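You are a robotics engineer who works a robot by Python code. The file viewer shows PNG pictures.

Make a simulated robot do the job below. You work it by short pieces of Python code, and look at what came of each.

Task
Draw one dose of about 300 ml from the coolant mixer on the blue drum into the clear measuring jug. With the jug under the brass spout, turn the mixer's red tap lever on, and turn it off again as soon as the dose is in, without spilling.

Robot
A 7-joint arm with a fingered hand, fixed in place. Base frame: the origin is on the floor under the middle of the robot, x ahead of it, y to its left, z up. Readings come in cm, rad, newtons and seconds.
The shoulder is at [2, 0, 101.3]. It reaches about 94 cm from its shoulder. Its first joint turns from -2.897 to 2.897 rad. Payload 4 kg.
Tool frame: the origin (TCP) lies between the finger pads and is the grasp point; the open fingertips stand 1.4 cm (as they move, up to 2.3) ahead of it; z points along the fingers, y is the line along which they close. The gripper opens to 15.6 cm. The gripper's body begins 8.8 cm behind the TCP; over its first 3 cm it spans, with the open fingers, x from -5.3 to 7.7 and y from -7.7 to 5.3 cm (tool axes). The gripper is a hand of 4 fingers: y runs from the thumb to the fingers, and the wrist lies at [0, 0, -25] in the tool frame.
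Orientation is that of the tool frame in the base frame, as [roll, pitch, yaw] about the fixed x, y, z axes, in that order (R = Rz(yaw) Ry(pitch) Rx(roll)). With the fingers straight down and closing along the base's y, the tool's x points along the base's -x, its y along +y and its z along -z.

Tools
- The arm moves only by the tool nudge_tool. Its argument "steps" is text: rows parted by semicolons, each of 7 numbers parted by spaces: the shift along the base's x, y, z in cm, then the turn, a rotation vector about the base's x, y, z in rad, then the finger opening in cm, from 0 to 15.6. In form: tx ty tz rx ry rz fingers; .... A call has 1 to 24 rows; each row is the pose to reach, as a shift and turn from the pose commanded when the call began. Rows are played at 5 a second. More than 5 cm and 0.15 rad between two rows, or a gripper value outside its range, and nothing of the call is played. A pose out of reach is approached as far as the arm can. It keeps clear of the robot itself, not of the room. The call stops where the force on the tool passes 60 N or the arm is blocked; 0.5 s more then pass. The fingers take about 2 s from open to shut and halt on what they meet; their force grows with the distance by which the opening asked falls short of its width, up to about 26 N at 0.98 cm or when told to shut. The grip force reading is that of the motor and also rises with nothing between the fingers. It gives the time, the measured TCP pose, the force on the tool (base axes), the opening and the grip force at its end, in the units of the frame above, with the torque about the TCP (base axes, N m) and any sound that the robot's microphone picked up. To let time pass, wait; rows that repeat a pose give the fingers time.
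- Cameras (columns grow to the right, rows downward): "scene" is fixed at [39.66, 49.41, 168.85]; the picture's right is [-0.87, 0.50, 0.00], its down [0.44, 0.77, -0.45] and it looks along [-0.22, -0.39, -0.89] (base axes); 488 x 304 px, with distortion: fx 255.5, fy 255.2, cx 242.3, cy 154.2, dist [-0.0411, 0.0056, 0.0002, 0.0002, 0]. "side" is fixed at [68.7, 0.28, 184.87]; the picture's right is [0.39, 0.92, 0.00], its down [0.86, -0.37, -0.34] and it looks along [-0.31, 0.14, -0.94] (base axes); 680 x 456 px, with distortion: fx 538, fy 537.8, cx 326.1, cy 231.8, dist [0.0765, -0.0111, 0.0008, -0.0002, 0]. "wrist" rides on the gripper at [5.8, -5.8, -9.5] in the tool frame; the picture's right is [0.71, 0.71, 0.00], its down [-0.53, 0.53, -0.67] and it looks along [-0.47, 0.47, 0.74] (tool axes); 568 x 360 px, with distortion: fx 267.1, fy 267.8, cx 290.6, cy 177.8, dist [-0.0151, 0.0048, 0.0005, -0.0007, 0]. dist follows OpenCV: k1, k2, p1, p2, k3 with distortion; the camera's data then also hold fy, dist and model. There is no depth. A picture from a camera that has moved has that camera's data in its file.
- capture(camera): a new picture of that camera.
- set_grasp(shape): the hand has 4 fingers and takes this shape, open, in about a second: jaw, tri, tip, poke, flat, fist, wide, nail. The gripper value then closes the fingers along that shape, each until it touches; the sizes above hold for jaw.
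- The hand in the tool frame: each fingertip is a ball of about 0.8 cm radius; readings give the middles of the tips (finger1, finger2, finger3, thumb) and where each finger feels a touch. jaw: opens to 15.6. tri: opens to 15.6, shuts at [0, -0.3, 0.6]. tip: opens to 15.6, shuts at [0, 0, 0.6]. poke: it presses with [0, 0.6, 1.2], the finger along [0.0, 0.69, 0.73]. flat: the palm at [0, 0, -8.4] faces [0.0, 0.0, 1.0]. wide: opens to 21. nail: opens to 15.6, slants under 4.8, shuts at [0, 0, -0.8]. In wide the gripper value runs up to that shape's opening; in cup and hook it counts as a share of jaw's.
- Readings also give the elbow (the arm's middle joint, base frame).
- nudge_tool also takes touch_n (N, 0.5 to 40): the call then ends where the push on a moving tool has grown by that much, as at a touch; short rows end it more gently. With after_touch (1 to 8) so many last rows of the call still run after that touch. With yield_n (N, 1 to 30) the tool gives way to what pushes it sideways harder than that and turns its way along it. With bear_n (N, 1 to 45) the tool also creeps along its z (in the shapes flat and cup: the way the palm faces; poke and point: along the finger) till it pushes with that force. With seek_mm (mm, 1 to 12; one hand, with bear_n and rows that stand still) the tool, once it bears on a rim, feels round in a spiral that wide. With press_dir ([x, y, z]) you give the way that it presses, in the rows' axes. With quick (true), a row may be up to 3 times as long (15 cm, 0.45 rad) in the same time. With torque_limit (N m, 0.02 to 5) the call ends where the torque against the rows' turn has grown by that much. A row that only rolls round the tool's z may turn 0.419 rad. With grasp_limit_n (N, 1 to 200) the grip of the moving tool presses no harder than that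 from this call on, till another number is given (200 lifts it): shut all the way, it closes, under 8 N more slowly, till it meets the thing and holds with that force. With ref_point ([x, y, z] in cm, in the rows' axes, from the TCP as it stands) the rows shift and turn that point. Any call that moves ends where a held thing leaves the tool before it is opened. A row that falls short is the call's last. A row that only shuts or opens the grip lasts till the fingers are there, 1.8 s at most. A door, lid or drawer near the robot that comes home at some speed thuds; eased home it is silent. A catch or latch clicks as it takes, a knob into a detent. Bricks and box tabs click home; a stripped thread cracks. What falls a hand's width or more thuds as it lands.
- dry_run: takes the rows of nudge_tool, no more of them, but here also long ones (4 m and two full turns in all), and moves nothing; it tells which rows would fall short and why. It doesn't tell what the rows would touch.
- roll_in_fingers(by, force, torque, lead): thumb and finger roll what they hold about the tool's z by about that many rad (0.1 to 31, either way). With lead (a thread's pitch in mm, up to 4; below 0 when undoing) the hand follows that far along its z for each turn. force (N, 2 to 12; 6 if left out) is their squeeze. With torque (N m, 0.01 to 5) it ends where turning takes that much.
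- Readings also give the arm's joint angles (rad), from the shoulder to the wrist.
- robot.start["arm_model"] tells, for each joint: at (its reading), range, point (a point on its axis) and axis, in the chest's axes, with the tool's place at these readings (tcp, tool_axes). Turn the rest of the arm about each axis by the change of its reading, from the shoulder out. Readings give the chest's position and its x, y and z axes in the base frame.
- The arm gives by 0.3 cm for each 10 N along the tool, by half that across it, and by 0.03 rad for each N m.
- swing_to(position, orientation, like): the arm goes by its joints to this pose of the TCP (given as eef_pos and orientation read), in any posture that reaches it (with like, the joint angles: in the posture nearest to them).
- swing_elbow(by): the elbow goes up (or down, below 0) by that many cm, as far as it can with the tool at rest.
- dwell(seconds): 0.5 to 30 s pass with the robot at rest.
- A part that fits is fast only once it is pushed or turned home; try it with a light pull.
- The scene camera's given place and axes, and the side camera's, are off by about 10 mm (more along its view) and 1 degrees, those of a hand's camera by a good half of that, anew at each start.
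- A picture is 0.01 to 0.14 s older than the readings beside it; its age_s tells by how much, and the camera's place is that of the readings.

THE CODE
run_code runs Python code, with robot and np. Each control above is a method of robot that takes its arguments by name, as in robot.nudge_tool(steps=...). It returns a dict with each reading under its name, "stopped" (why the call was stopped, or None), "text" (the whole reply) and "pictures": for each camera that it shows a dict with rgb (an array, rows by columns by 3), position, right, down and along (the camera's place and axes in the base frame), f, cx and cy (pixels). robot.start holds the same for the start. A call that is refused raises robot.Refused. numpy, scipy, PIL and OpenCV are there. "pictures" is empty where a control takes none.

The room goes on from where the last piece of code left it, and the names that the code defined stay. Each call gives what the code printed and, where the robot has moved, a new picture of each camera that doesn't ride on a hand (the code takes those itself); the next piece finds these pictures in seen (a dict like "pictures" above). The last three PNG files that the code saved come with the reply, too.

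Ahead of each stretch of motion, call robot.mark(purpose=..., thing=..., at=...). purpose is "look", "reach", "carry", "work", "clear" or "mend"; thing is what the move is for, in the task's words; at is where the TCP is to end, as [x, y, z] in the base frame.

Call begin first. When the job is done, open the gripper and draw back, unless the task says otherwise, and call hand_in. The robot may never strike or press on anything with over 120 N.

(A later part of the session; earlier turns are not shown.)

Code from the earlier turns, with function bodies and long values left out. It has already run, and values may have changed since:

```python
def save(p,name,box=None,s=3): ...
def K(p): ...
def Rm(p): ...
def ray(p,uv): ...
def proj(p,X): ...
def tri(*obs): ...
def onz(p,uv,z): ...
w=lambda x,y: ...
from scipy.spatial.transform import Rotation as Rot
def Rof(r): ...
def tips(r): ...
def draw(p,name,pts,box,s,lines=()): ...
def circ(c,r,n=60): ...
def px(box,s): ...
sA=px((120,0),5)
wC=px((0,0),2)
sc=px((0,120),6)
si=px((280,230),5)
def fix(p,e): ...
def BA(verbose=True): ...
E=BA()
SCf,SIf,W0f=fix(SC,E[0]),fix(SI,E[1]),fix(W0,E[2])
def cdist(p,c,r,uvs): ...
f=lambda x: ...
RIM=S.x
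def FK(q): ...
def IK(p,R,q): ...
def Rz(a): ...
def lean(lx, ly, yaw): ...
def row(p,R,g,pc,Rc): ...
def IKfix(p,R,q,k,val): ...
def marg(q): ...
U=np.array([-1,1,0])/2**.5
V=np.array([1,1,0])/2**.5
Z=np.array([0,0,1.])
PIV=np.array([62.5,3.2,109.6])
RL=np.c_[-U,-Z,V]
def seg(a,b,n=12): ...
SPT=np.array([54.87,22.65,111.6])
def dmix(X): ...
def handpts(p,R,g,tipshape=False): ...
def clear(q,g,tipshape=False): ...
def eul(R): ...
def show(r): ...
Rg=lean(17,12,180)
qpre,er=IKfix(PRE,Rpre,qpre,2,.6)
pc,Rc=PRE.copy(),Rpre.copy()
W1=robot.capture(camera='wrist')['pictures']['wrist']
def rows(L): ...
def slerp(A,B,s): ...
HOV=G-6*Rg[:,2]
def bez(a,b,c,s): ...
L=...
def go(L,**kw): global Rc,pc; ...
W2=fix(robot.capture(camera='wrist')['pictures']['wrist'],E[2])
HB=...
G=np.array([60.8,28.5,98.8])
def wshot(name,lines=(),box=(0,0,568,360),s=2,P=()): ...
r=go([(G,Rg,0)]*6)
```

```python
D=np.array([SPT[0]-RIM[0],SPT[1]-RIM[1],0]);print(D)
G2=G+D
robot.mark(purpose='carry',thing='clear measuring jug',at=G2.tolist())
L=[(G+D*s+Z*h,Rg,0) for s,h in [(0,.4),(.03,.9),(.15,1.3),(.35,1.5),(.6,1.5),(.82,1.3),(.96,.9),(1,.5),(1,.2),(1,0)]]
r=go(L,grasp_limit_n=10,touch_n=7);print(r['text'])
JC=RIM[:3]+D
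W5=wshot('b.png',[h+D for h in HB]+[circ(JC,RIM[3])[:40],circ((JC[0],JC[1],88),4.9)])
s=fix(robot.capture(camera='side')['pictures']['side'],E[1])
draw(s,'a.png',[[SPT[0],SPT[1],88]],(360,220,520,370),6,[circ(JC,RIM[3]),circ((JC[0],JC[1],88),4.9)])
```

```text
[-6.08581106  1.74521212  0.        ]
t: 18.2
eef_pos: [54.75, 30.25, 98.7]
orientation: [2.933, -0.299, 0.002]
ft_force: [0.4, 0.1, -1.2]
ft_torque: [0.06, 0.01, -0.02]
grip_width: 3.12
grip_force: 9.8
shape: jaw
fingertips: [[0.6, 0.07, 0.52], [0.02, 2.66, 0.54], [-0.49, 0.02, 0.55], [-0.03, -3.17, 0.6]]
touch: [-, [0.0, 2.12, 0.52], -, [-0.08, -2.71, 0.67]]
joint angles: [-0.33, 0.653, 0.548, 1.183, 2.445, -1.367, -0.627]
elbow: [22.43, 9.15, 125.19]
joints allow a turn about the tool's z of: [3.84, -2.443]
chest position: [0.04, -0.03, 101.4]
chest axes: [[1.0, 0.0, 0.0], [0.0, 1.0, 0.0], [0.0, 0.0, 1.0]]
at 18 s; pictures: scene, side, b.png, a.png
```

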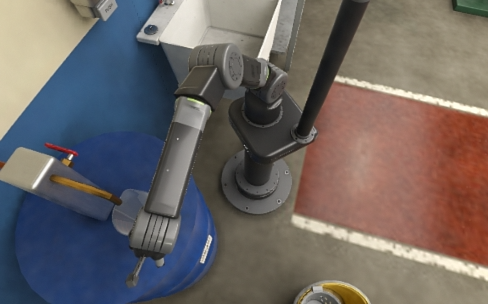

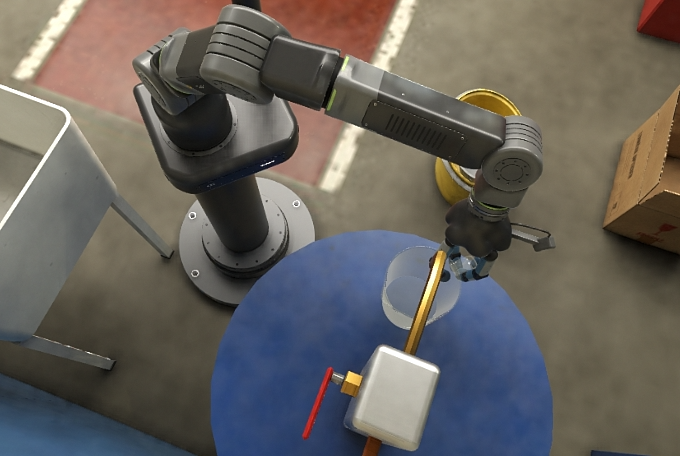

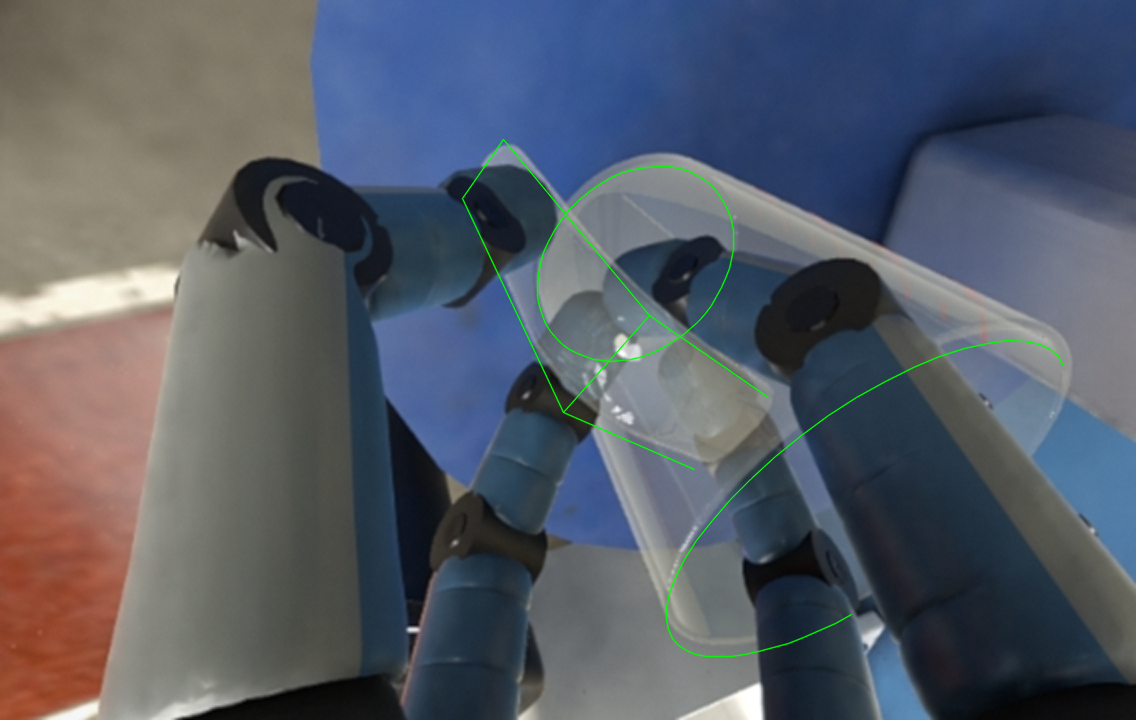

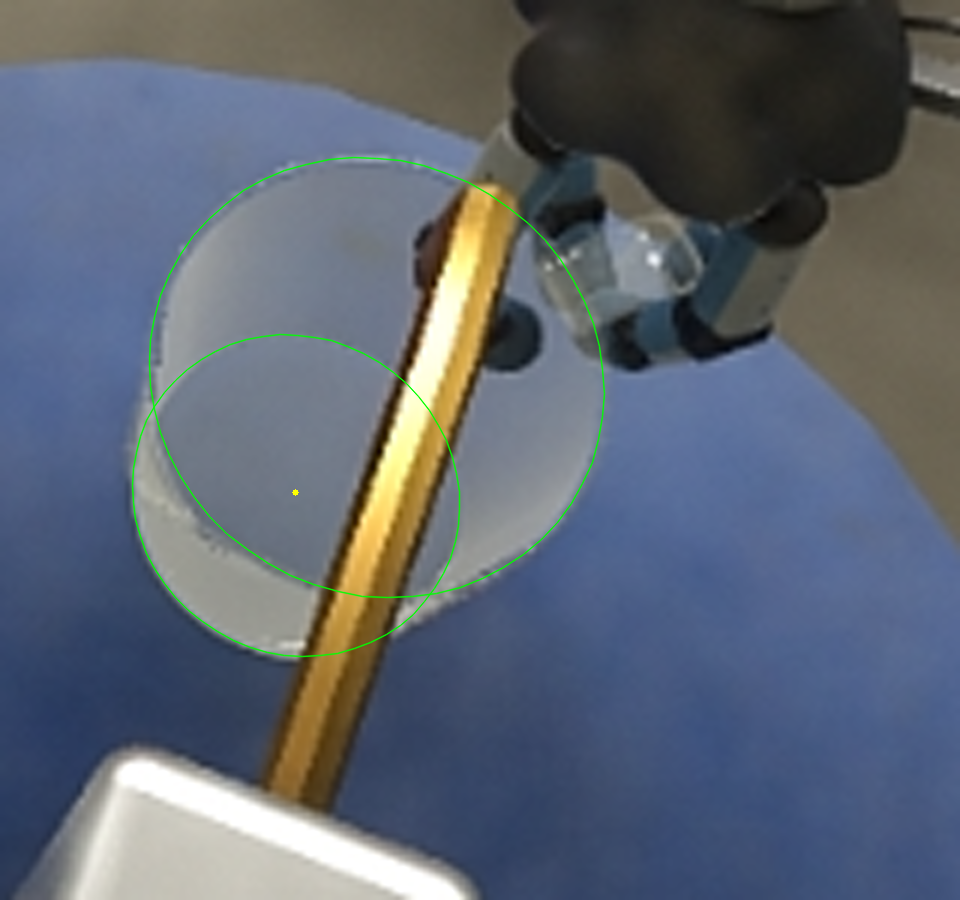

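```python
W1f=fix(W1,E[2])
print('wall base',onz(W1f,wC(680,395),0),onz(W1f,wC(676,455),0),onz(SIf,(5,376),0),onz(SIf,(190,452),0),onz(SCf,sA(320,575),0),onz(SCf,sA(255,710),0))
print('sink',tri((SIf,(68,113)),(SCf,(247,59))),tri((SCf,(139,38)),(W1f,wC(903,543))))
LT=np.array([68.11,-2.38,109.91]);LR=np.array([61.88,3.79,109.46])
print('stem',tri((SCf,sc(422,222)),(SIf,si(288,742))),'hex',tri((SCf,sc(403,255)),(SIf,si(358,770))))
GL=PIV-6.3*U-0.6*V
Rret=lean(14,12,170)
for RET in ([46,37,110],[43,35,111],[42,32,112]):
  RET=np.array(RET,float)
  qret,er=IKfix(RET,Rret,qpre,2,.55)
  for back,q3 in ((12,1.2),(18,1.2),(18,1.35)):
    PL=GL-back*V
    ql,er2=IKfix(PL,RL,[1.22,.89,1.2,1.72,1.21,.66,.92],2,q3)
    cl=np.array([clear(qret+s*(ql-qret),15.6,True) for s in np.linspace(0,1,31)])
    ps=np.array([FK(qret+s*(ql-qret))[0] for s in np.linspace(0,1,31)])
    dv=np.linalg.norm(np.cross(ps-RET,(PL-RET)/np.linalg.norm(PL-RET)),axis=1).max()
    print(RET,back,qret.round(2),ql.round(2),round(er2,4),cl.min(0),round(dv,1),ps[:,2].min().round(1))
print(ps[::3].round(1))
```

```text
wall base [  7.96 -89.85   0.  ] [ -12.98 -111.81    0.  ] [ 11.28 -87.58   0.  ] [ 57.43 -41.06   0.  ] [ 22.21 -75.23   0.  ] [ 40.33 -57.29   0.  ]
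sink (array([ -3.93, -21.88,  90.94]), [1.12, 1.12]) (array([ 32.75, -64.88,  83.79]), [0.95, 0.95])
stem (array([ 63.27,   4.23, 109.96]), [0.04, 0.04]) hex (array([ 64.48,   5.53, 109.99]), [0.24, 0.24])
[ 46.  37. 110.] 12 [-0.56  0.62  0.55  0.9   2.51 -1.72 -0.43] [1.53 0.8  1.2  1.83 1.12 0.9  0.99] 0.0 [-5.2 -0.1 -5.5 97.6] 24.8 105.3
[ 46.  37. 110.] 18 [-0.56  0.62  0.55  0.9   2.51 -1.72 -0.43] [1.67 0.78 1.2  1.85 1.06 1.01 1.02] 0.0 [-5.5  0.6 -5.5 98.5] 28.2 106.0
[ 46.  37. 110.] 18 [-0.56  0.62  0.55  0.9   2.51 -1.72 -0.43] [1.73 0.94 1.35 1.85 0.87 0.89 1.13] 0.0 [-5.6 -1.2 -5.5 95.6] 28.7 103.2
[ 43.  35. 111.] 12 [-0.51  0.48  0.55  1.09  2.58 -1.68 -0.4 ] [1.53 0.8  1.2  1.83 1.12 0.9  0.99] 0.0 [-6.1  1.5 -5.5 97.3] 23.6 105.4
[ 43.  35. 111.] 18 [-0.51  0.48  0.55  1.09  2.58 -1.68 -0.4 ] [1.67 0.78 1.2  1.85 1.06 1.01 1.02] 0.0 [-5.3  2.2 -5.5 98.1] 26.9 106.2
[ 43.  35. 111.] 18 [-0.51  0.48  0.55  1.09  2.58 -1.68 -0.4 ] [1.73 0.94 1.35 1.85 0.87 0.89 1.13] 0.0 [-5.4  0.5 -5.5 95.5] 27.5 103.4
[ 42.  32. 112.] 12 [-0.44  0.37  0.55  1.21  2.63 -1.64 -0.43] [1.53 0.8  1.2  1.83 1.12 0.9  0.99] 0.0 [-6.   3.3 -5.5 97.3] 22.3 105.7
[ 42.  32. 112.] 18 [-0.44  0.37  0.55  1.21  2.63 -1.64 -0.43] [1.67 0.78 1.2  1.85 1.06 1.01 1.02] 0.0 [-5.7  4.1 -5.5 98.1] 25.7 106.6
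[ 42.  32. 112.] 18 [-0.44  0.37  0.55  1.21  2.63 -1.64 -0.43] [1.73 0.94 1.35 1.85 0.87 0.89 1.13] 0.0 [-5.9  2.5 -5.5 95.6] 26.3 103.7
[[ 42.   32.  112. ]
 [ 52.8  27.3 108.9]
 [ 61.9  21.2 106.7]
 [ 68.9  14.6 105.1]
 [ 73.6   8.2 104.1]
 [ 75.9   2.3 103.7]
 [ 75.8  -2.8 104. ]
 [ 73.4  -7.  104.9]
 [ 68.8 -10.3 106.4]
 [ 62.2 -12.8 108.1]
 [ 53.8 -14.4 109.6]]
at 18 s; pictures: none, as the robot has not moved
```

```python
o,d=ray(SCf,(105,12)); t=(98-(o[0]-o[1]))/(d[0]-d[1]); print('wall box',o+t*d)
AXU=np.cross(-U,Z)   # turning about this axis raises the lever's tip
def Rth(deg): return Rot.from_rotvec(AXU*np.radians(deg)).as_matrix()
def Rlev(yaw,roll,pitch=0): return Rz(np.radians(yaw-45))@Rot.from_rotvec(U*np.radians(pitch)).as_matrix()@Rth(roll)@RL
for yaw in (45,35):
 for q3 in (1.0,1.2,1.35):
  out=[]
  for back,th in ((10,0),(0,0),(0,45),(0,90),(0,-45),(0,-90)):
    R=Rth(th)@Rlev(yaw,-20); p=PIV+Rth(th)@(GL-PIV)-back*R[:,2]
    q,er=IKfix(p,R,[1.22,.89,1.2,1.72,1.21,.66,.92],2,q3); out.append((round(q[4],2),round(q[5],2),round(q[6],2)))
  print(yaw,q3,np.array(out).tolist())
Rl=Rlev(38,-20); PL=GL-10*Rl[:,2]
ql,er=IKfix(PL,Rl,[1.22,.89,1.2,1.72,1.21,.66,.92],2,1.25);print(PL,ql.round(2))
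for M in ([42,10,112],[42,0,112],[44,-5,112],[40,5,112]):
 for lx,ly,yw in ((17,12,180),(35,0,160),(45,0,150),(45,-15,150)):
  M=np.array(M,float); RM=lean(lx,ly,yw)
  qm,er=IKfix(M,RM,[.2,.3,.55,1.5,2.5,-1.2,0],2,.55)
  ss=np.linspace(0,1,31);cl=np.array([clear(qm+s*(ql-qm),6.5) for s in ss]);ps=np.array([FK(qm+s*(ql-qm))[0] for s in ss])
  dl=np.linalg.norm(ps[:,None]-seg(LR,LT)[None],axis=2).min()
  dv=np.linalg.norm(np.cross(ps-M,(PL-M)/np.linalg.norm(PL-M)),axis=1).max()
  print(M,(lx,ly,yw),qm.round(2),round(er,3),cl.min(0),'lever',round(dl,1),'dev',round(dv,1),ps[:,2].min().round(1))
```

```text
wall box [ 40.47985764 -57.52014236 104.4694856 ]
45 1.0 [[1.31, 1.01, 1.26], [1.37, 0.82, 1.24], [1.44, 0.85, 0.52], [1.6, 0.92, -0.3], [1.43, 0.8, 1.87], [1.58, 0.81, 2.48]]
45 1.2 [[1.14, 0.86, 1.33], [1.18, 0.67, 1.3], [1.28, 0.72, 0.56], [1.49, 0.8, -0.29], [1.23, 0.63, 1.93], [1.42, 0.63, 2.5]]
45 1.35 [[0.93, 0.73, 1.43], [0.94, 0.55, 1.42], [1.09, 0.6, 0.64], [1.37, 0.67, -0.27], [0.97, 0.49, 2.06], [1.2, 0.45, 2.59]]
35 1.0 [[1.66, 0.96, 1.06], [1.73, 0.73, 0.99], [1.79, 0.87, 0.22], [1.76, 1.0, -0.52], [1.57, 0.66, 1.85], [1.44, 0.71, 2.71]]
35 1.2 [[1.56, 0.82, 1.06], [1.61, 0.57, 0.97], [1.69, 0.72, 0.18], [1.65, 0.86, -0.54], [1.42, 0.5, 1.87], [1.26, 0.56, 2.77]]
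35 1.35 [[1.43, 0.66, 1.07], [1.48, 0.42, 0.97], [1.58, 0.58, 0.17], [1.54, 0.72, -0.55], [1.2, 0.35, 1.96], [1.0, 0.41, 2.92]]
[ 58.65040112  -7.83565154 109.6       ] [1.56 0.72 1.25 1.98 1.38 0.77 1.15]
[ 42.  10. 112.] (17, 12, 180) [ 0.19 -0.15  0.55  1.77  2.91 -1.31 -1.13] 0.0 [ 6.1 15.8  3.1 98.5] lever 6.6 dev 8.8 103.1
[ 42.  10. 112.] (35, 0, 160) [ 0.42 -0.5   0.55  2.08 -2.93 -0.89 -1.15] 0.0 [ 1.  21.5 -0.8 90.3] lever 2.1 dev 15.1 94.6
[ 42.  10. 112.] (45, 0, 150) [ 0.42 -0.63  0.55  2.23 -2.84 -0.69 -1.03] 0.0 [ 4.3 22.3  1.9 89.4] lever 2.8 dev 16.4 93.5
[ 42.  10. 112.] (45, -15, 150) [ 0.72 -0.69  0.55  2.27 -2.18 -0.89 -1.71] 0.0 [ 8.1 27.4  5.5 90.4] lever 8.7 dev 15.4 94.7
[ 42.   0. 112.] (17, 12, 180) [ 0.52 -0.27  0.55  1.85  3.05 -1.23 -1.49] 0.0 [14.1 22.5 10.1 99. ] lever 9.4 dev 6.4 103.5
[ 42.   0. 112.] (35, 0, 160) [ 0.85 -0.58  0.55  2.12 -2.59 -0.97 -1.69] 0.0 [10.5 29.4  7.3 90.8] lever 9.8 dev 15.5 95.2
[ 42.   0. 112.] (45, 0, 150) [ 0.92 -0.74  0.55  2.27 -2.31 -0.87 -1.74] 0.0 [14.1 30.9 10.9 90.4] lever 10.5 dev 16.6 94.7
[ 42.   0. 112.] (45, -15, 150) [ 1.13 -0.66  0.55  2.26 -2.03 -1.14 -2.08] 0.0 [16.8 35.2 12.7 90.8] lever 10.5 dev 18.3 95.3
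[ 44.  -5. 112.] (17, 12, 180) [ 0.64 -0.2   0.55  1.81  3.06 -1.2  -1.6 ] 0.0 [16.5 24.9 11.1 99.2] lever 9.9 dev 10.9 103.7
[ 44.  -5. 112.] (35, 0, 160) [ 0.95 -0.47  0.55  2.07 -2.57 -0.96 -1.81] 0.0 [14.3 31.8 10.5 90.8] lever 10.5 dev 16.9 95.2
[ 44.  -5. 112.] (45, 0, 150) [ 1.04 -0.61  0.55  2.22 -2.28 -0.86 -1.89] 0.0 [17.9 33.4 12.4 90.4] lever 10.5 dev 18.2 94.6
[ 44.  -5. 112.] (45, -15, 150) [ 1.19 -0.49  0.55  2.17 -2.08 -1.11 -2.16] 0.0 [18.2 36.9 12.9 90.7] lever 10.5 dev 20.7 95.2
[ 40.   5. 112.] (17, 12, 180) [ 0.37 -0.29  0.55  1.87  3.03 -1.27 -1.34] 0.0 [11.3 19.8  8.1 98.7] lever 8.7 dev 5.8 103.2
[ 40.   5. 112.] (35, 0, 160) [ 0.69 -0.65  0.55  2.16 -2.65 -0.97 -1.51] 0.0 [ 6.8 26.5  3.9 90.8] lever 7.9 dev 14.8 95.2
[ 40.   5. 112.] (45, 0, 150) [ 0.75 -0.82  0.55  2.3  -2.43 -0.85 -1.52] 0.0 [10.1 27.8  7.3 90.4] lever 9.8 dev 15.7 94.7
[ 40.   5. 112.] (45, -15, 150) [ 1.04 -0.81  0.55  2.32 -2.01 -1.16 -1.97] 0.0 [14. 33. 11. 91.] lever 10.5 dev 16.4 95.5
at 18 s; pictures: none, as the robot has not moved
```

```python
def evalswing(qa,qb,g=6.5):
    ss=np.linspace(0,1,31);cl=np.array([clear(qa+s*(qb-qa),g) for s in ss]);ps=np.array([FK(qa+s*(qb-qa))[0] for s in ss])
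    dl=np.linalg.norm(ps[:,None]-seg(LR,LT)[None],axis=2).min(); e=ps[-1]-ps[0]
    dv=np.linalg.norm(np.cross(ps-ps[0],e/np.linalg.norm(e)),axis=1).max()
    return cl.min(0).tolist(),'lever',round(float(dl),1),'dev',round(float(dv),1),'zmin',round(float(ps[:,2].min()),1)
for M in ([45,2,116],[44,6,116],[46,-4,116]):
 for lx,ly,yw in ((10,12,150),(20,12,150),(20,25,140)):
  M=np.array(M,float); RM=lean(lx,ly,yw)
  for q3 in (.7,1.1,1.5):
    qm,er=IKfix(M,RM,[.5,.3,q3,1.5,2.5,-1.2,0],2,q3)
    print(M,(lx,ly,yw),qm.round(2),round(er,3),*evalswing(qm,ql))
```

```text
[ 45.   2. 116.] (10, 12, 150) [ 0.53 -0.02  0.7   1.52  2.92 -1.5  -0.86] 0.0 [13.2, 20.6, 9.7, 101.0] lever 9.5 dev 3.0 zmin 106.0
[ 45.   2. 116.] (10, 12, 150) [ 0.94 -0.03  1.1   1.52  2.94 -1.5  -0.87] 0.0 [13.6, 23.2, 10.4, 103.2] lever 9.9 dev 6.2 zmin 109.2
[ 45.   2. 116.] (10, 12, 150) [ 1.39 -0.07  1.5   1.51  2.99 -1.5  -0.91] 0.01 [13.4, 25.1, 10.7, 103.3] lever 10.4 dev 11.0 zmin 109.6
[ 45.   2. 116.] (20, 12, 150) [ 0.62 -0.2   0.7   1.68  3.02 -1.28 -0.91] 0.0 [14.7, 22.3, 10.5, 101.4] lever 9.4 dev 3.6 zmin 106.4
[ 45.   2. 116.] (20, 12, 150) [ 1.36 -0.51  1.1   1.66 -2.82 -1.33 -1.26] 0.017 [6.1, 26.3, 3.7, 97.5] lever 10.5 dev 21.3 zmin 101.8
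[ 45.   2. 116.] (20, 12, 150) [ 1.36 -0.07  1.5   1.51  2.95 -1.4  -0.84] 0.117 [12.5, 24.5, 10.0, 103.3] lever 10.3 dev 10.9 zmin 109.6
[ 45.   2. 116.] (20, 25, 140) [ 0.43 -0.12  0.7   1.67  2.69 -1.37 -0.47] 0.0 [12.4, 18.0, 8.3, 100.2] lever 8.4 dev 3.0 zmin 105.1
[ 45.   2. 116.] (20, 25, 140) [ 0.95 -0.24  1.1   1.67  2.86 -1.32 -0.59] 0.0 [14.0, 21.5, 10.5, 103.2] lever 9.4 dev 5.2 zmin 109.1
[ 45.   2. 116.] (20, 25, 140) [ 1.23 -0.08  1.5   1.58  2.7  -1.43 -0.47] 0.07 [12.4, 21.2, 9.3, 103.3] lever 9.5 dev 8.2 zmin 109.6
[ 44.   6. 116.] (10, 12, 150) [ 0.42 -0.02  0.7   1.52  2.91 -1.53 -0.75] 0.0 [11.2, 18.5, 7.6, 100.9] lever 9.0 dev 2.9 zmin 105.8
[ 44.   6. 116.] (10, 12, 150) [ 0.84 -0.04  1.1   1.52  2.93 -1.52 -0.77] 0.0 [11.8, 21.3, 8.8, 103.2] lever 9.4 dev 3.8 zmin 109.2
[ 44.   6. 116.] (10, 12, 150) [ 1.28 -0.07  1.5   1.51  2.97 -1.53 -0.81] 0.011 [11.9, 23.8, 9.6, 103.3] lever 10.1 dev 8.5 zmin 109.6
[ 44.   6. 116.] (20, 12, 150) [ 0.5  -0.19  0.7   1.68  2.99 -1.32 -0.79] 0.0 [11.8, 20.1, 8.7, 101.2] lever 8.8 dev 3.0 zmin 106.2
[ 44.   6. 116.] (20, 12, 150) [ 1.25 -0.51  1.1   1.66 -2.86 -1.35 -1.14] 0.014 [4.2, 25.2, 2.1, 97.5] lever 10.5 dev 21.6 zmin 101.7
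[ 44.   6. 116.] (20, 12, 150) [ 1.25 -0.07  1.5   1.51  2.92 -1.43 -0.73] 0.115 [10.4, 23.2, 7.7, 103.3] lever 9.9 dev 9.1 zmin 109.6
[ 44.   6. 116.] (20, 25, 140) [ 0.3  -0.09  0.7   1.65  2.66 -1.44 -0.36] 0.0 [9.2, 15.8, 5.4, 99.9] lever 5.9 dev 6.2 zmin 104.8
[ 44.   6. 116.] (20, 25, 140) [ 0.79 -0.17  1.1   1.65  2.77 -1.4  -0.44] 0.0 [10.8, 19.1, 7.7, 103.0] lever 8.1 dev 4.3 zmin 108.8
[ 44.   6. 116.] (20, 25, 140) [ 1.12 -0.08  1.5   1.58  2.68 -1.47 -0.38] 0.054 [10.3, 20.1, 7.0, 103.3] lever 8.9 dev 7.5 zmin 109.6
[ 46.  -4. 116.] (10, 12, 150) [ 0.67 -0.    0.7   1.51  2.93 -1.47 -1.  ] 0.0 [16.4, 23.9, 11.4, 101.2] lever 10.0 dev 10.6 zmin 106.2
[ 46.  -4. 116.] (10, 12, 150) [ 1.08 -0.01  1.1   1.51  2.93 -1.47 -1.  ] 0.0 [16.4, 26.2, 12.0, 103.2] lever 10.3 dev 12.6 zmin 109.3
[ 46.  -4. 116.] (10, 12, 150) [ 1.54 -0.07  1.5   1.51  3.01 -1.46 -1.06] 0.001 [16.4, 27.4, 12.6, 103.3] lever 10.5 dev 16.5 zmin 109.6
[ 46.  -4. 116.] (20, 12, 150) [ 0.78 -0.19  0.7   1.68  3.07 -1.25 -1.07] 0.0 [18.2, 25.8, 11.5, 101.6] lever 10.1 dev 10.7 zmin 106.6
[ 46.  -4. 116.] (20, 12, 150) [ 1.54 -0.51  1.1   1.66 -2.74 -1.31 -1.43] 0.01 [9.8, 28.8, 6.3, 97.5] lever 10.5 dev 22.4 zmin 101.9
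[ 46.  -4. 116.] (20, 12, 150) [ 1.53 -0.07  1.5   1.51  3.   -1.36 -1.02] 0.11 [16.1, 27.2, 12.5, 103.3] lever 10.5 dev 16.3 zmin 109.6
[ 46.  -4. 116.] (20, 25, 140) [ 0.6  -0.14  0.7   1.69  2.75 -1.29 -0.63] 0.0 [17.0, 21.5, 10.2, 100.6] lever 9.4 dev 5.9 zmin 105.5
[ 46.  -4. 116.] (20, 25, 140) [ 1.18 -0.31  1.1   1.69  2.99 -1.24 -0.82] 0.0 [17.2, 24.9, 11.9, 103.3] lever 10.3 dev 11.8 zmin 109.5
[ 46.  -4. 116.] (20, 25, 140) [ 1.39 -0.08  1.5   1.57  2.73 -1.37 -0.62] 0.085 [15.3, 23.2, 11.8, 103.3] lever 10.2 dev 12.2 zmin 109.6
at 18 s; pictures: none, as the robot has not moved
```

```python
from scipy.interpolate import CubicSpline
M=np.array([46,1,115.]); RM=lean(13,25,140)
def retreat(p0):
    up=-Rg[:,2]
    Kp=np.array([p0,p0+3.2*up,p0+6.5*up,[48,32,109],[42.5,27,112.5],[40.5,18,114.5],[42,8.5,115],M])
    d=np.r_[0,np.cumsum(np.linalg.norm(np.diff(Kp,axis=0),axis=1))]; cs=CubicSpline(d,Kp)
    ds=np.r_[1,3,5.5,np.linspace(8.5,d[-1]-4,11),d[-1]-1.3,d[-1]]
    return [(cs(x),slerp(Rg,RM,np.clip((x-7)/(d[-1]-7),0,1)),6.5) for x in ds]
Lr=retreat(G2); q=np.array(r['joint angles'])
for p,R,g in Lr:
    q,er=IKfix(p,R,q,2,.55); print(p.round(1),q.round(2),round(er,3),clear(q,6.5))
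print(robot.dry_run(steps=rows(Lr))['text'])
```

```text
[54.3 30.5 99.7] [-0.34  0.64  0.55  1.18  2.45 -1.38 -0.63] 0.0 [ 4.6  9.7 16.2 96.8]
[ 53.8  30.9 101.6] [-0.35  0.63  0.55  1.15  2.46 -1.43 -0.64] 0.0 [ 4.7 11.  16.8 98.8]
[ 53.2  31.4 104. ] [-0.38  0.62  0.55  1.09  2.47 -1.48 -0.65] 0.0 [  4.   12.9  17.6 101.2]
[ 51.7  32.  106.4] [-0.41  0.59  0.55  1.06  2.48 -1.54 -0.63] 0.0 [  4.9  15.4  19.2 103.5]
[ 48.7  32.1 108.6] [-0.43  0.53  0.55  1.1   2.5  -1.59 -0.54] 0.0 [  7.1  18.7  21.1 105.7]
[ 45.7  30.9 110.4] [-0.43  0.43  0.55  1.19  2.53 -1.62 -0.47] 0.0 [  7.3  21.2  22.1 107.4]
[ 43.4  28.5 111.9] [-0.39  0.33  0.55  1.29  2.57 -1.62 -0.42] 0.0 [  7.1  22.7  21.9 108.9]
[ 41.8  25.3 113.1] [-0.33  0.22  0.55  1.39  2.61 -1.62 -0.4 ] 0.0 [  7.5  23.3  20.8 110. ]
[ 40.8  21.9 113.9] [-0.26  0.13  0.55  1.47  2.65 -1.61 -0.41] 0.0 [  8.5  23.5  19.5 110.8]
[ 40.5  18.3 114.5] [-0.17  0.05  0.55  1.54  2.68 -1.59 -0.42] 0.0 [  9.2  23.3  18.2 111.3]
[ 40.7  14.7 114.8] [-0.08 -0.01  0.55  1.59  2.7  -1.57 -0.45] 0.0 [  9.1  23.   17.2 111.6]
[ 41.2  11.1 115. ] [ 0.02 -0.04  0.55  1.62  2.71 -1.54 -0.48] 0.0 [  9.8  22.5  15.3 111.7]
[ 42.3   7.7 115. ] [ 0.11 -0.06  0.55  1.63  2.7  -1.52 -0.5 ] 0.0 [ 11.   22.   13.1 111.7]
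[ 43.8   4.4 115. ] [ 0.19 -0.04  0.55  1.62  2.69 -1.5  -0.51] 0.0 [ 11.9  21.5  11.2 111.6]
[ 45.2   2.1 115. ] [ 0.24 -0.01  0.55  1.59  2.67 -1.49 -0.51] 0.0 [ 12.4  21.2  10.1 111.6]
[ 46.   1. 115.] [ 0.25  0.01  0.55  1.58  2.65 -1.49 -0.5 ] 0.0 [ 12.5  21.1   9.7 111.6]
every row is in reach
fingertips at the last pose, as now bent (base frame): [[46.5, 0.4, 114.8], [44.3, -1.1, 114.9], [45.8, 1.1, 114.3], [48.4, 3.0, 113.9]]
at 18 s; pictures: scene, side
```

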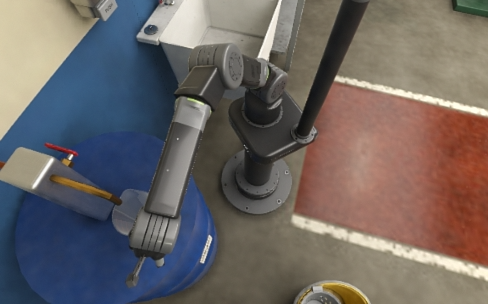

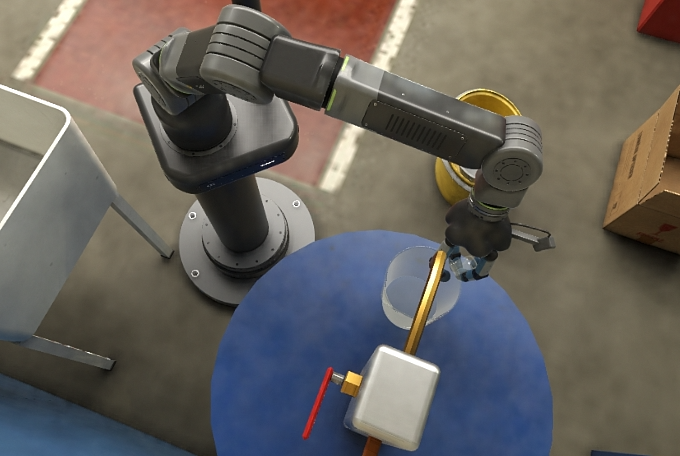

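```python
r=go([(G2-Z*h,Rg,0) for h in (.1,.2,.3,.4)],touch_n=2);show(r)
robot.mark(purpose='clear',thing='clear measuring jug',at=M.tolist())
p0=pc.copy()
r=go([(p0,Rc,7)]);show(r)
W6=wshot('b.png',[circ(JC,RIM[3])[:40],circ((JC[0],JC[1],88),4.9)])
```

```text
{'t': 19.4, 'stopped': "stopped in row 4: the force on the tool changed by as much as was asked; the commanded pose now lies on the row's line, as far along as the tool got", 'eef_pos': [54.7, 30.29, 98.65], 'orientation': [2.931, -0.296, 0.003], 'ft_force': [-0.7, 0.0, 0.5], 'ft_torque': [0.08, 0.0, 0.05], 'grip_width': 3.12, 'grip_force': 9.9, 'fingertips': [[0.6, 0.07, 0.52], [0.02, 2.59, 0.58], [-0.49, 0.02, 0.55], [-0.03, -3.17, 0.6]], 'joint angles': [-0.332, 0.653, 0.548, 1.183, 2.445, -1.367, -0.627], 'elbow': [22.43, 9.15, 125.19]}
{'t': 21.2, 'stopped': None, 'eef_pos': [54.64, 30.34, 98.78], 'orientation': [2.93, -0.299, 0.004], 'ft_force': [-0.6, 0.2, -0.5], 'ft_torque': [0.01, -0.01, 0.0], 'grip_width': 7.03, 'grip_force': 0.0, 'fingertips': [[4.31, 0.01, 0.59], [0.02, 4.29, 0.64], [-4.34, -0.05, 0.64], [0.0, -4.41, 0.54]], 'joint angles': [-0.33, 0.649, 0.548, 1.189, 2.445, -1.367, -0.625], 'elbow': [22.54, 9.31, 125.52]}
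at 21 s; pictures: scene, side, b.png
```

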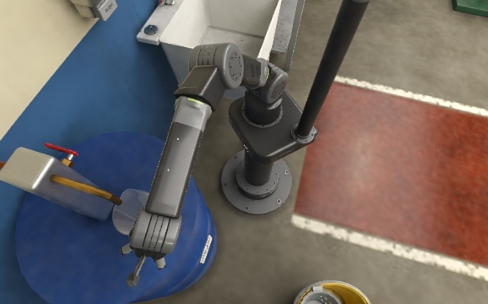

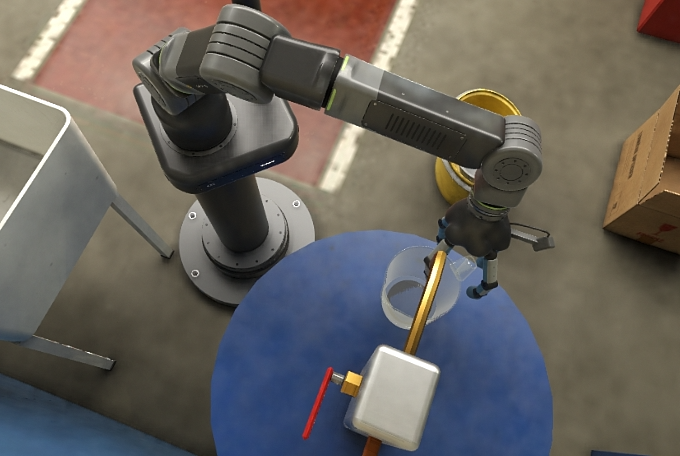

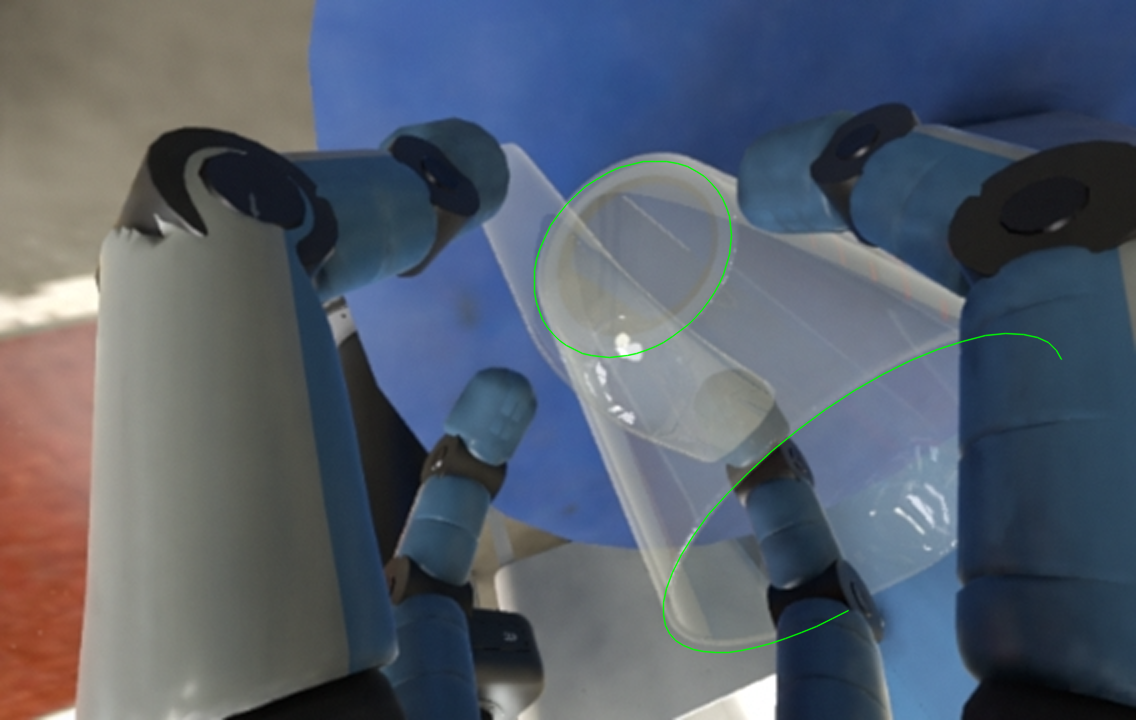

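```python
pc,Rc=np.array(r['eef_pos']),Rof(r)
Lr=[(p,R,7) for p,R,g in retreat(pc)]
r=go(Lr);show(r)
qm=np.array(r['joint angles']);print(evalswing(qm,ql,7))
W7=wshot('b.png',[circ(JC,RIM[3]),circ((JC[0],JC[1],88),4.9)],P=[LR,LT])
```

```text
{'t': 25.1, 'stopped': None, 'eef_pos': [46.14, 0.92, 114.99], 'orientation': [2.951, -0.452, -0.708], 'ft_force': [-0.2, 1.1, -0.2], 'ft_torque': [0.0, 0.01, 0.01], 'grip_width': 7.01, 'grip_force': 0.0, 'fingertips': [[4.31, 0.01, 0.59], [0.02, 4.29, 0.64], [-4.34, -0.05, 0.64], [0.01, -4.32, 0.6]], 'joint angles': [0.021, 0.019, 0.312, 1.564, 2.653, -1.487, -0.506], 'elbow': [6.15, 1.07, 133.86]}
([11.2, 15.1, 7.2, 96.5], 'lever', 8.9, 'dev', 5.2, 'zmin', 101.5)
at 25 s; pictures: scene, side, b.png
```

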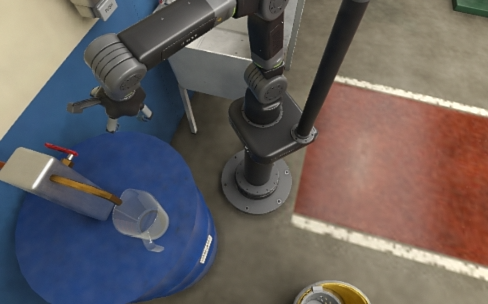

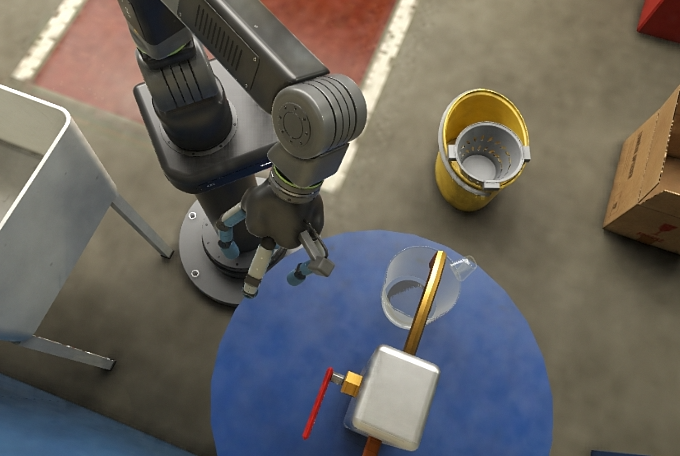

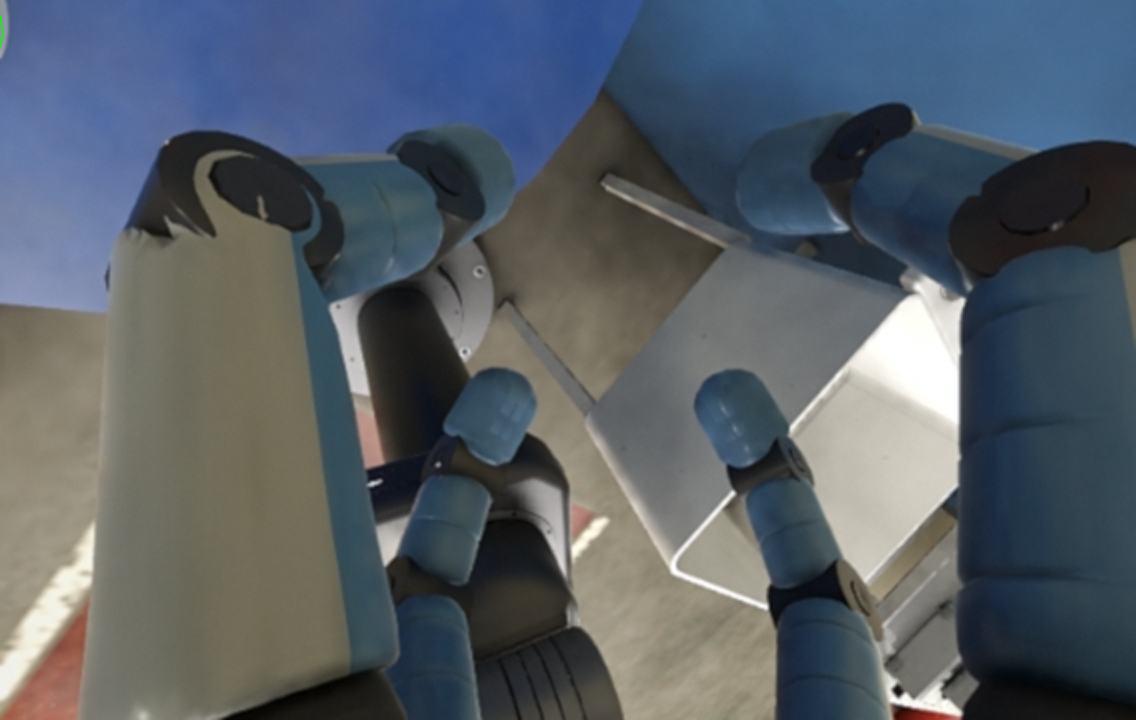

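```python
print(Rlev(45,0,15)[:,2])
for yaw,pitch,back,dz,q3 in [(38,0,10,0,1.25),(38,10,10,0,1.25),(38,15,10,-2.5,1.25),(30,10,10,-2,1.25),(30,10,10,-2,1.0),(25,5,10,-1,1.0),(25,5,10,-1,1.25),(30,0,10,-3,1.25),(30,0,10,-3,1.4),(38,20,10,-3.4,1.25),(38,20,10,-3.4,1.4),(38,30,10,-4,1.4)]:
    R=Rlev(yaw,-20,pitch);P=GL-back*R[:,2]+dz*Z
    q,er=IKfix(P,R,ql,2,q3); ev=evalswing(qm,q,7)
    print((yaw,pitch,dz,q3),P.round(1),q.round(2),round(er,3),ev,round(min(P[2],115)-ev[-1],1))
```

```text
[ 0.6830127   0.6830127  -0.25881905]
(38, 0, 0, 1.25) [ 58.7  -7.8 109.6] [1.56 0.72 1.25 1.98 1.38 0.77 1.15] 0.0 ([11.2, 15.1, 7.2, 96.5], 'lever', 8.9, 'dev', 5.2, 'zmin', 101.5) 8.1
(38, 10, 0, 1.25) [ 58.8  -7.7 111.3] [1.57 0.53 1.25 1.91 1.23 0.77 1.44] 0.0 ([12.2, 16.8, 8.1, 103.9], 'lever', 7.9, 'dev', 2.4, 'zmin', 109.1) 2.2
(38, 15, -2.5, 1.25) [ 58.9  -7.6 109.7] [1.55 0.53 1.25 1.9  1.11 0.72 1.55] 0.0 ([12.4, 16.8, 8.2, 103.7], 'lever', 7.8, 'dev', 4.5, 'zmin', 109.1) 0.6
(30, 10, -2, 1.25) [ 58.   -6.6 109.3] [1.61 0.38 1.25 2.09 1.59 0.73 1.21] 0.0 ([12.2, 17.5, 8.7, 101.6], 'lever', 9.0, 'dev', 2.2, 'zmin', 106.8) 2.5
(30, 10, -2, 1.0) [ 58.   -6.6 109.3] [1.42 0.25 1.   2.09 1.67 0.86 1.22] 0.0 ([12.5, 18.6, 9.0, 103.5], 'lever', 8.6, 'dev', 4.7, 'zmin', 109.0) 0.3
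(25, 5, -1, 1.0) [ 57.5  -5.9 109.5] [1.41 0.19 1.   2.2  1.94 0.9  1.03] 0.0 ([12.2, 18.5, 8.7, 102.6], 'lever', 8.5, 'dev', 2.3, 'zmin', 107.9) 1.6
(25, 5, -1, 1.25) [ 57.5  -5.9 109.5] [1.62 0.3  1.25 2.2  1.91 0.8  0.98] 0.0 ([12.0, 17.6, 8.4, 100.3], 'lever', 9.1, 'dev', 0.9, 'zmin', 105.4) 4.1
(30, 0, -3, 1.25) [ 57.9  -6.7 106.6] [1.58 0.67 1.25 2.15 1.74 0.72 0.8 ] 0.0 ([10.7, 15.1, 6.9, 91.9], 'lever', 10.6, 'dev', 4.8, 'zmin', 96.7) 9.9
(30, 0, -3, 1.4) [ 57.9  -6.7 106.6] [1.66 0.88 1.4  2.15 1.64 0.52 0.76] 0.0 ([10.1, 13.6, 6.4, 87.4], 'lever', 10.7, 'dev', 9.7, 'zmin', 91.8) 14.8
(38, 20, -3.4, 1.25) [ 59.1  -7.5 109.6] [1.53 0.5  1.25 1.86 0.98 0.72 1.7 ] 0.0 ([12.4, 17.1, 7.9, 104.5], 'lever', 7.2, 'dev', 7.0, 'zmin', 109.6) 0.0
(38, 20, -3.4, 1.4) [ 59.1  -7.5 109.6] [1.6  0.64 1.4  1.86 0.76 0.61 1.84] 0.0 ([12.3, 15.7, 7.2, 104.1], 'lever', 6.6, 'dev', 5.1, 'zmin', 109.4) 0.2
(38, 30, -4, 1.4) [ 59.7  -7.  110.6] [1.53 0.57 1.4  1.74 0.45 0.69 2.21] 0.0 ([12.2, 16.3, 4.2, 105.7], 'lever', 5.3, 'dev', 10.6, 'zmin', 110.6) 0.0
at 25 s; pictures: none, as the robot has not moved
```

```python
Rp=Rlev(38,-20,10);PL=GL-10*Rp[:,2]-0.5*Z
qp,er=IKfix(PL,Rp,ql,2,1.28);print(qp.round(2),evalswing(qm,qp,7))
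robot.mark(purpose='reach',thing='red tap lever',at=GL.round(1).tolist())
r=robot.swing_to(position=PL.tolist(),orientation=eul(Rp),like=[float(v) for v in qp]);show(r)
pc,Rc=PL.copy(),Rp.copy()
W8raw=robot.capture(camera='wrist')['pictures']['wrist'];W8=fix(W8raw,E[2]);save(W8,'a.png',s=2)
if r['stopped'] is None:
    r=robot.set_grasp(shape='tip');print(r['text'])
W9raw=robot.capture(camera='wrist')['pictures']['wrist'];W9=fix(W9raw,E[2]);R9=r
draw(W9,'b.png',[LR,LT],(0,0,568,360),2,[circ(JC,RIM[3]),circ((JC[0],JC[1],88),4.9)])
```

```text
[1.58 0.58 1.28 1.92 1.2  0.74 1.45] ([12.1, 16.4, 8.1, 102.7], 'lever', 7.9, 'dev', 2.4, 'zmin', 107.9)
{'t': 29.8, 'stopped': None, 'eef_pos': [58.62, -7.8, 110.85], 'orientation': [-1.754, 0.344, -0.973], 'ft_force': [0.7, 0.5, 0.0], 'ft_torque': [0.01, -0.03, 0.02], 'grip_width': 7.01, 'grip_force': 0.0, 'fingertips': [[4.31, 0.01, 0.59], [0.02, 4.29, 0.64], [-4.34, -0.05, 0.64], [0.01, -4.32, 0.6]], 'joint angles': [1.571, 0.545, 1.25, 1.918, 1.236, 0.761, 1.429], 'elbow': [5.54, -18.15, 128.32]}
t: 30.7
eef_pos: [58.62, -7.8, 110.83]
orientation: [-1.754, 0.344, -0.973]
ft_force: [-1.0, 0.2, 0.1]
ft_torque: [0.0, 0.01, 0.02]
grip_width: 15.1
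grip_force: 0.1
shape: tip
fingertips: [[11.08, -0.02, -0.78], [0.08, 8.46, 0.57], [-11.19, 0.01, -0.81], [0.02, -8.52, 0.56]]
joint angles: [1.571, 0.546, 1.25, 1.918, 1.236, 0.761, 1.428]
elbow: [5.54, -18.15, 128.32]
chest position: [0.04, -0.03, 101.4]
chest axes: [[1.0, 0.0, 0.0], [0.0, 1.0, 0.0], [0.0, 0.0, 1.0]]
at 31 s; pictures: scene, side, a.png, b.png
```

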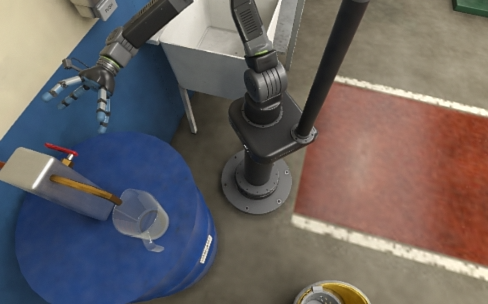

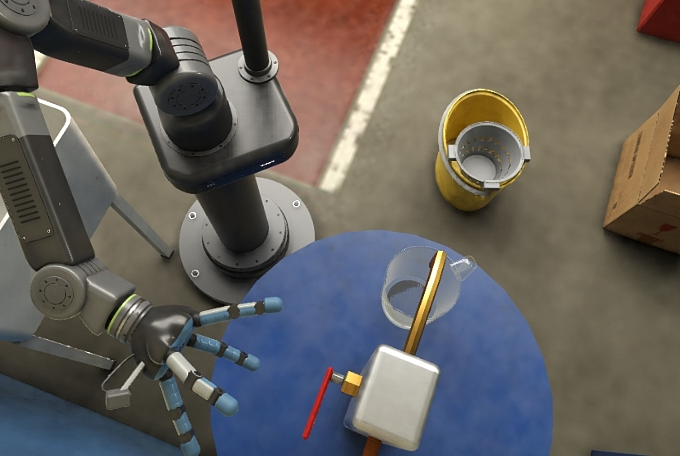

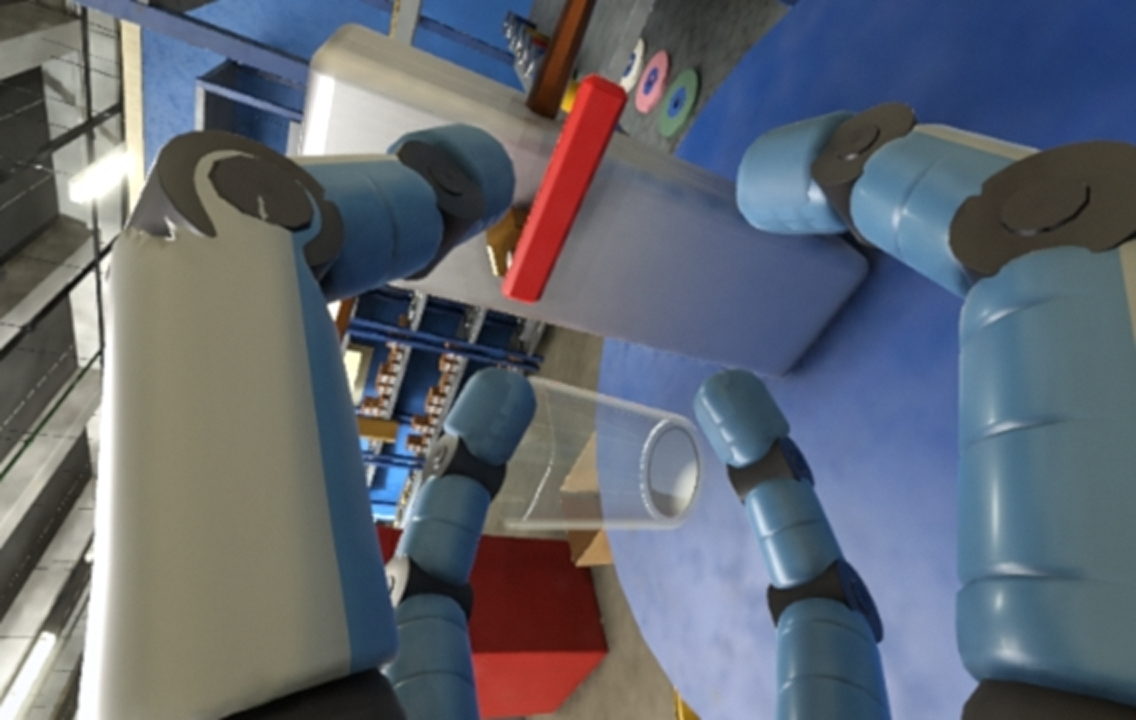

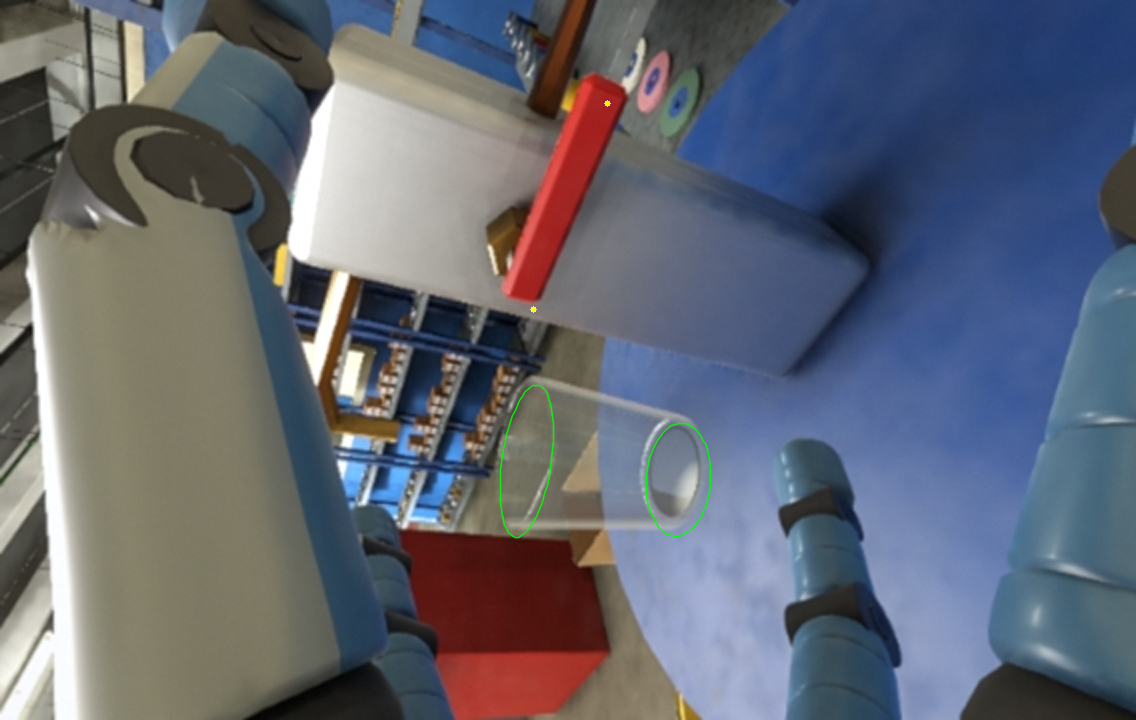

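```python
T9=tips(R9);print(T9.round(2)); S9=dict(seen)
draw(fix(seen['side'],E[1]),'a.png',np.r_[T9,[LR,LT]],(170,285,380,456),6)
draw(fix(seen['scene'],E[0]),'b.png',np.r_[T9,[LR,LT]],(30,75,130,175),10)
save(W9,'c.png',(230,25,330,165),8)
```

```text
[[ 63.89 -16.9  107.25]
 [ 56.25  -6.07 102.87]
 [ 52.06   0.42 114.73]
 [ 61.94  -8.94 118.61]]
at 31 s; pictures: a.png, b.png, c.png
```

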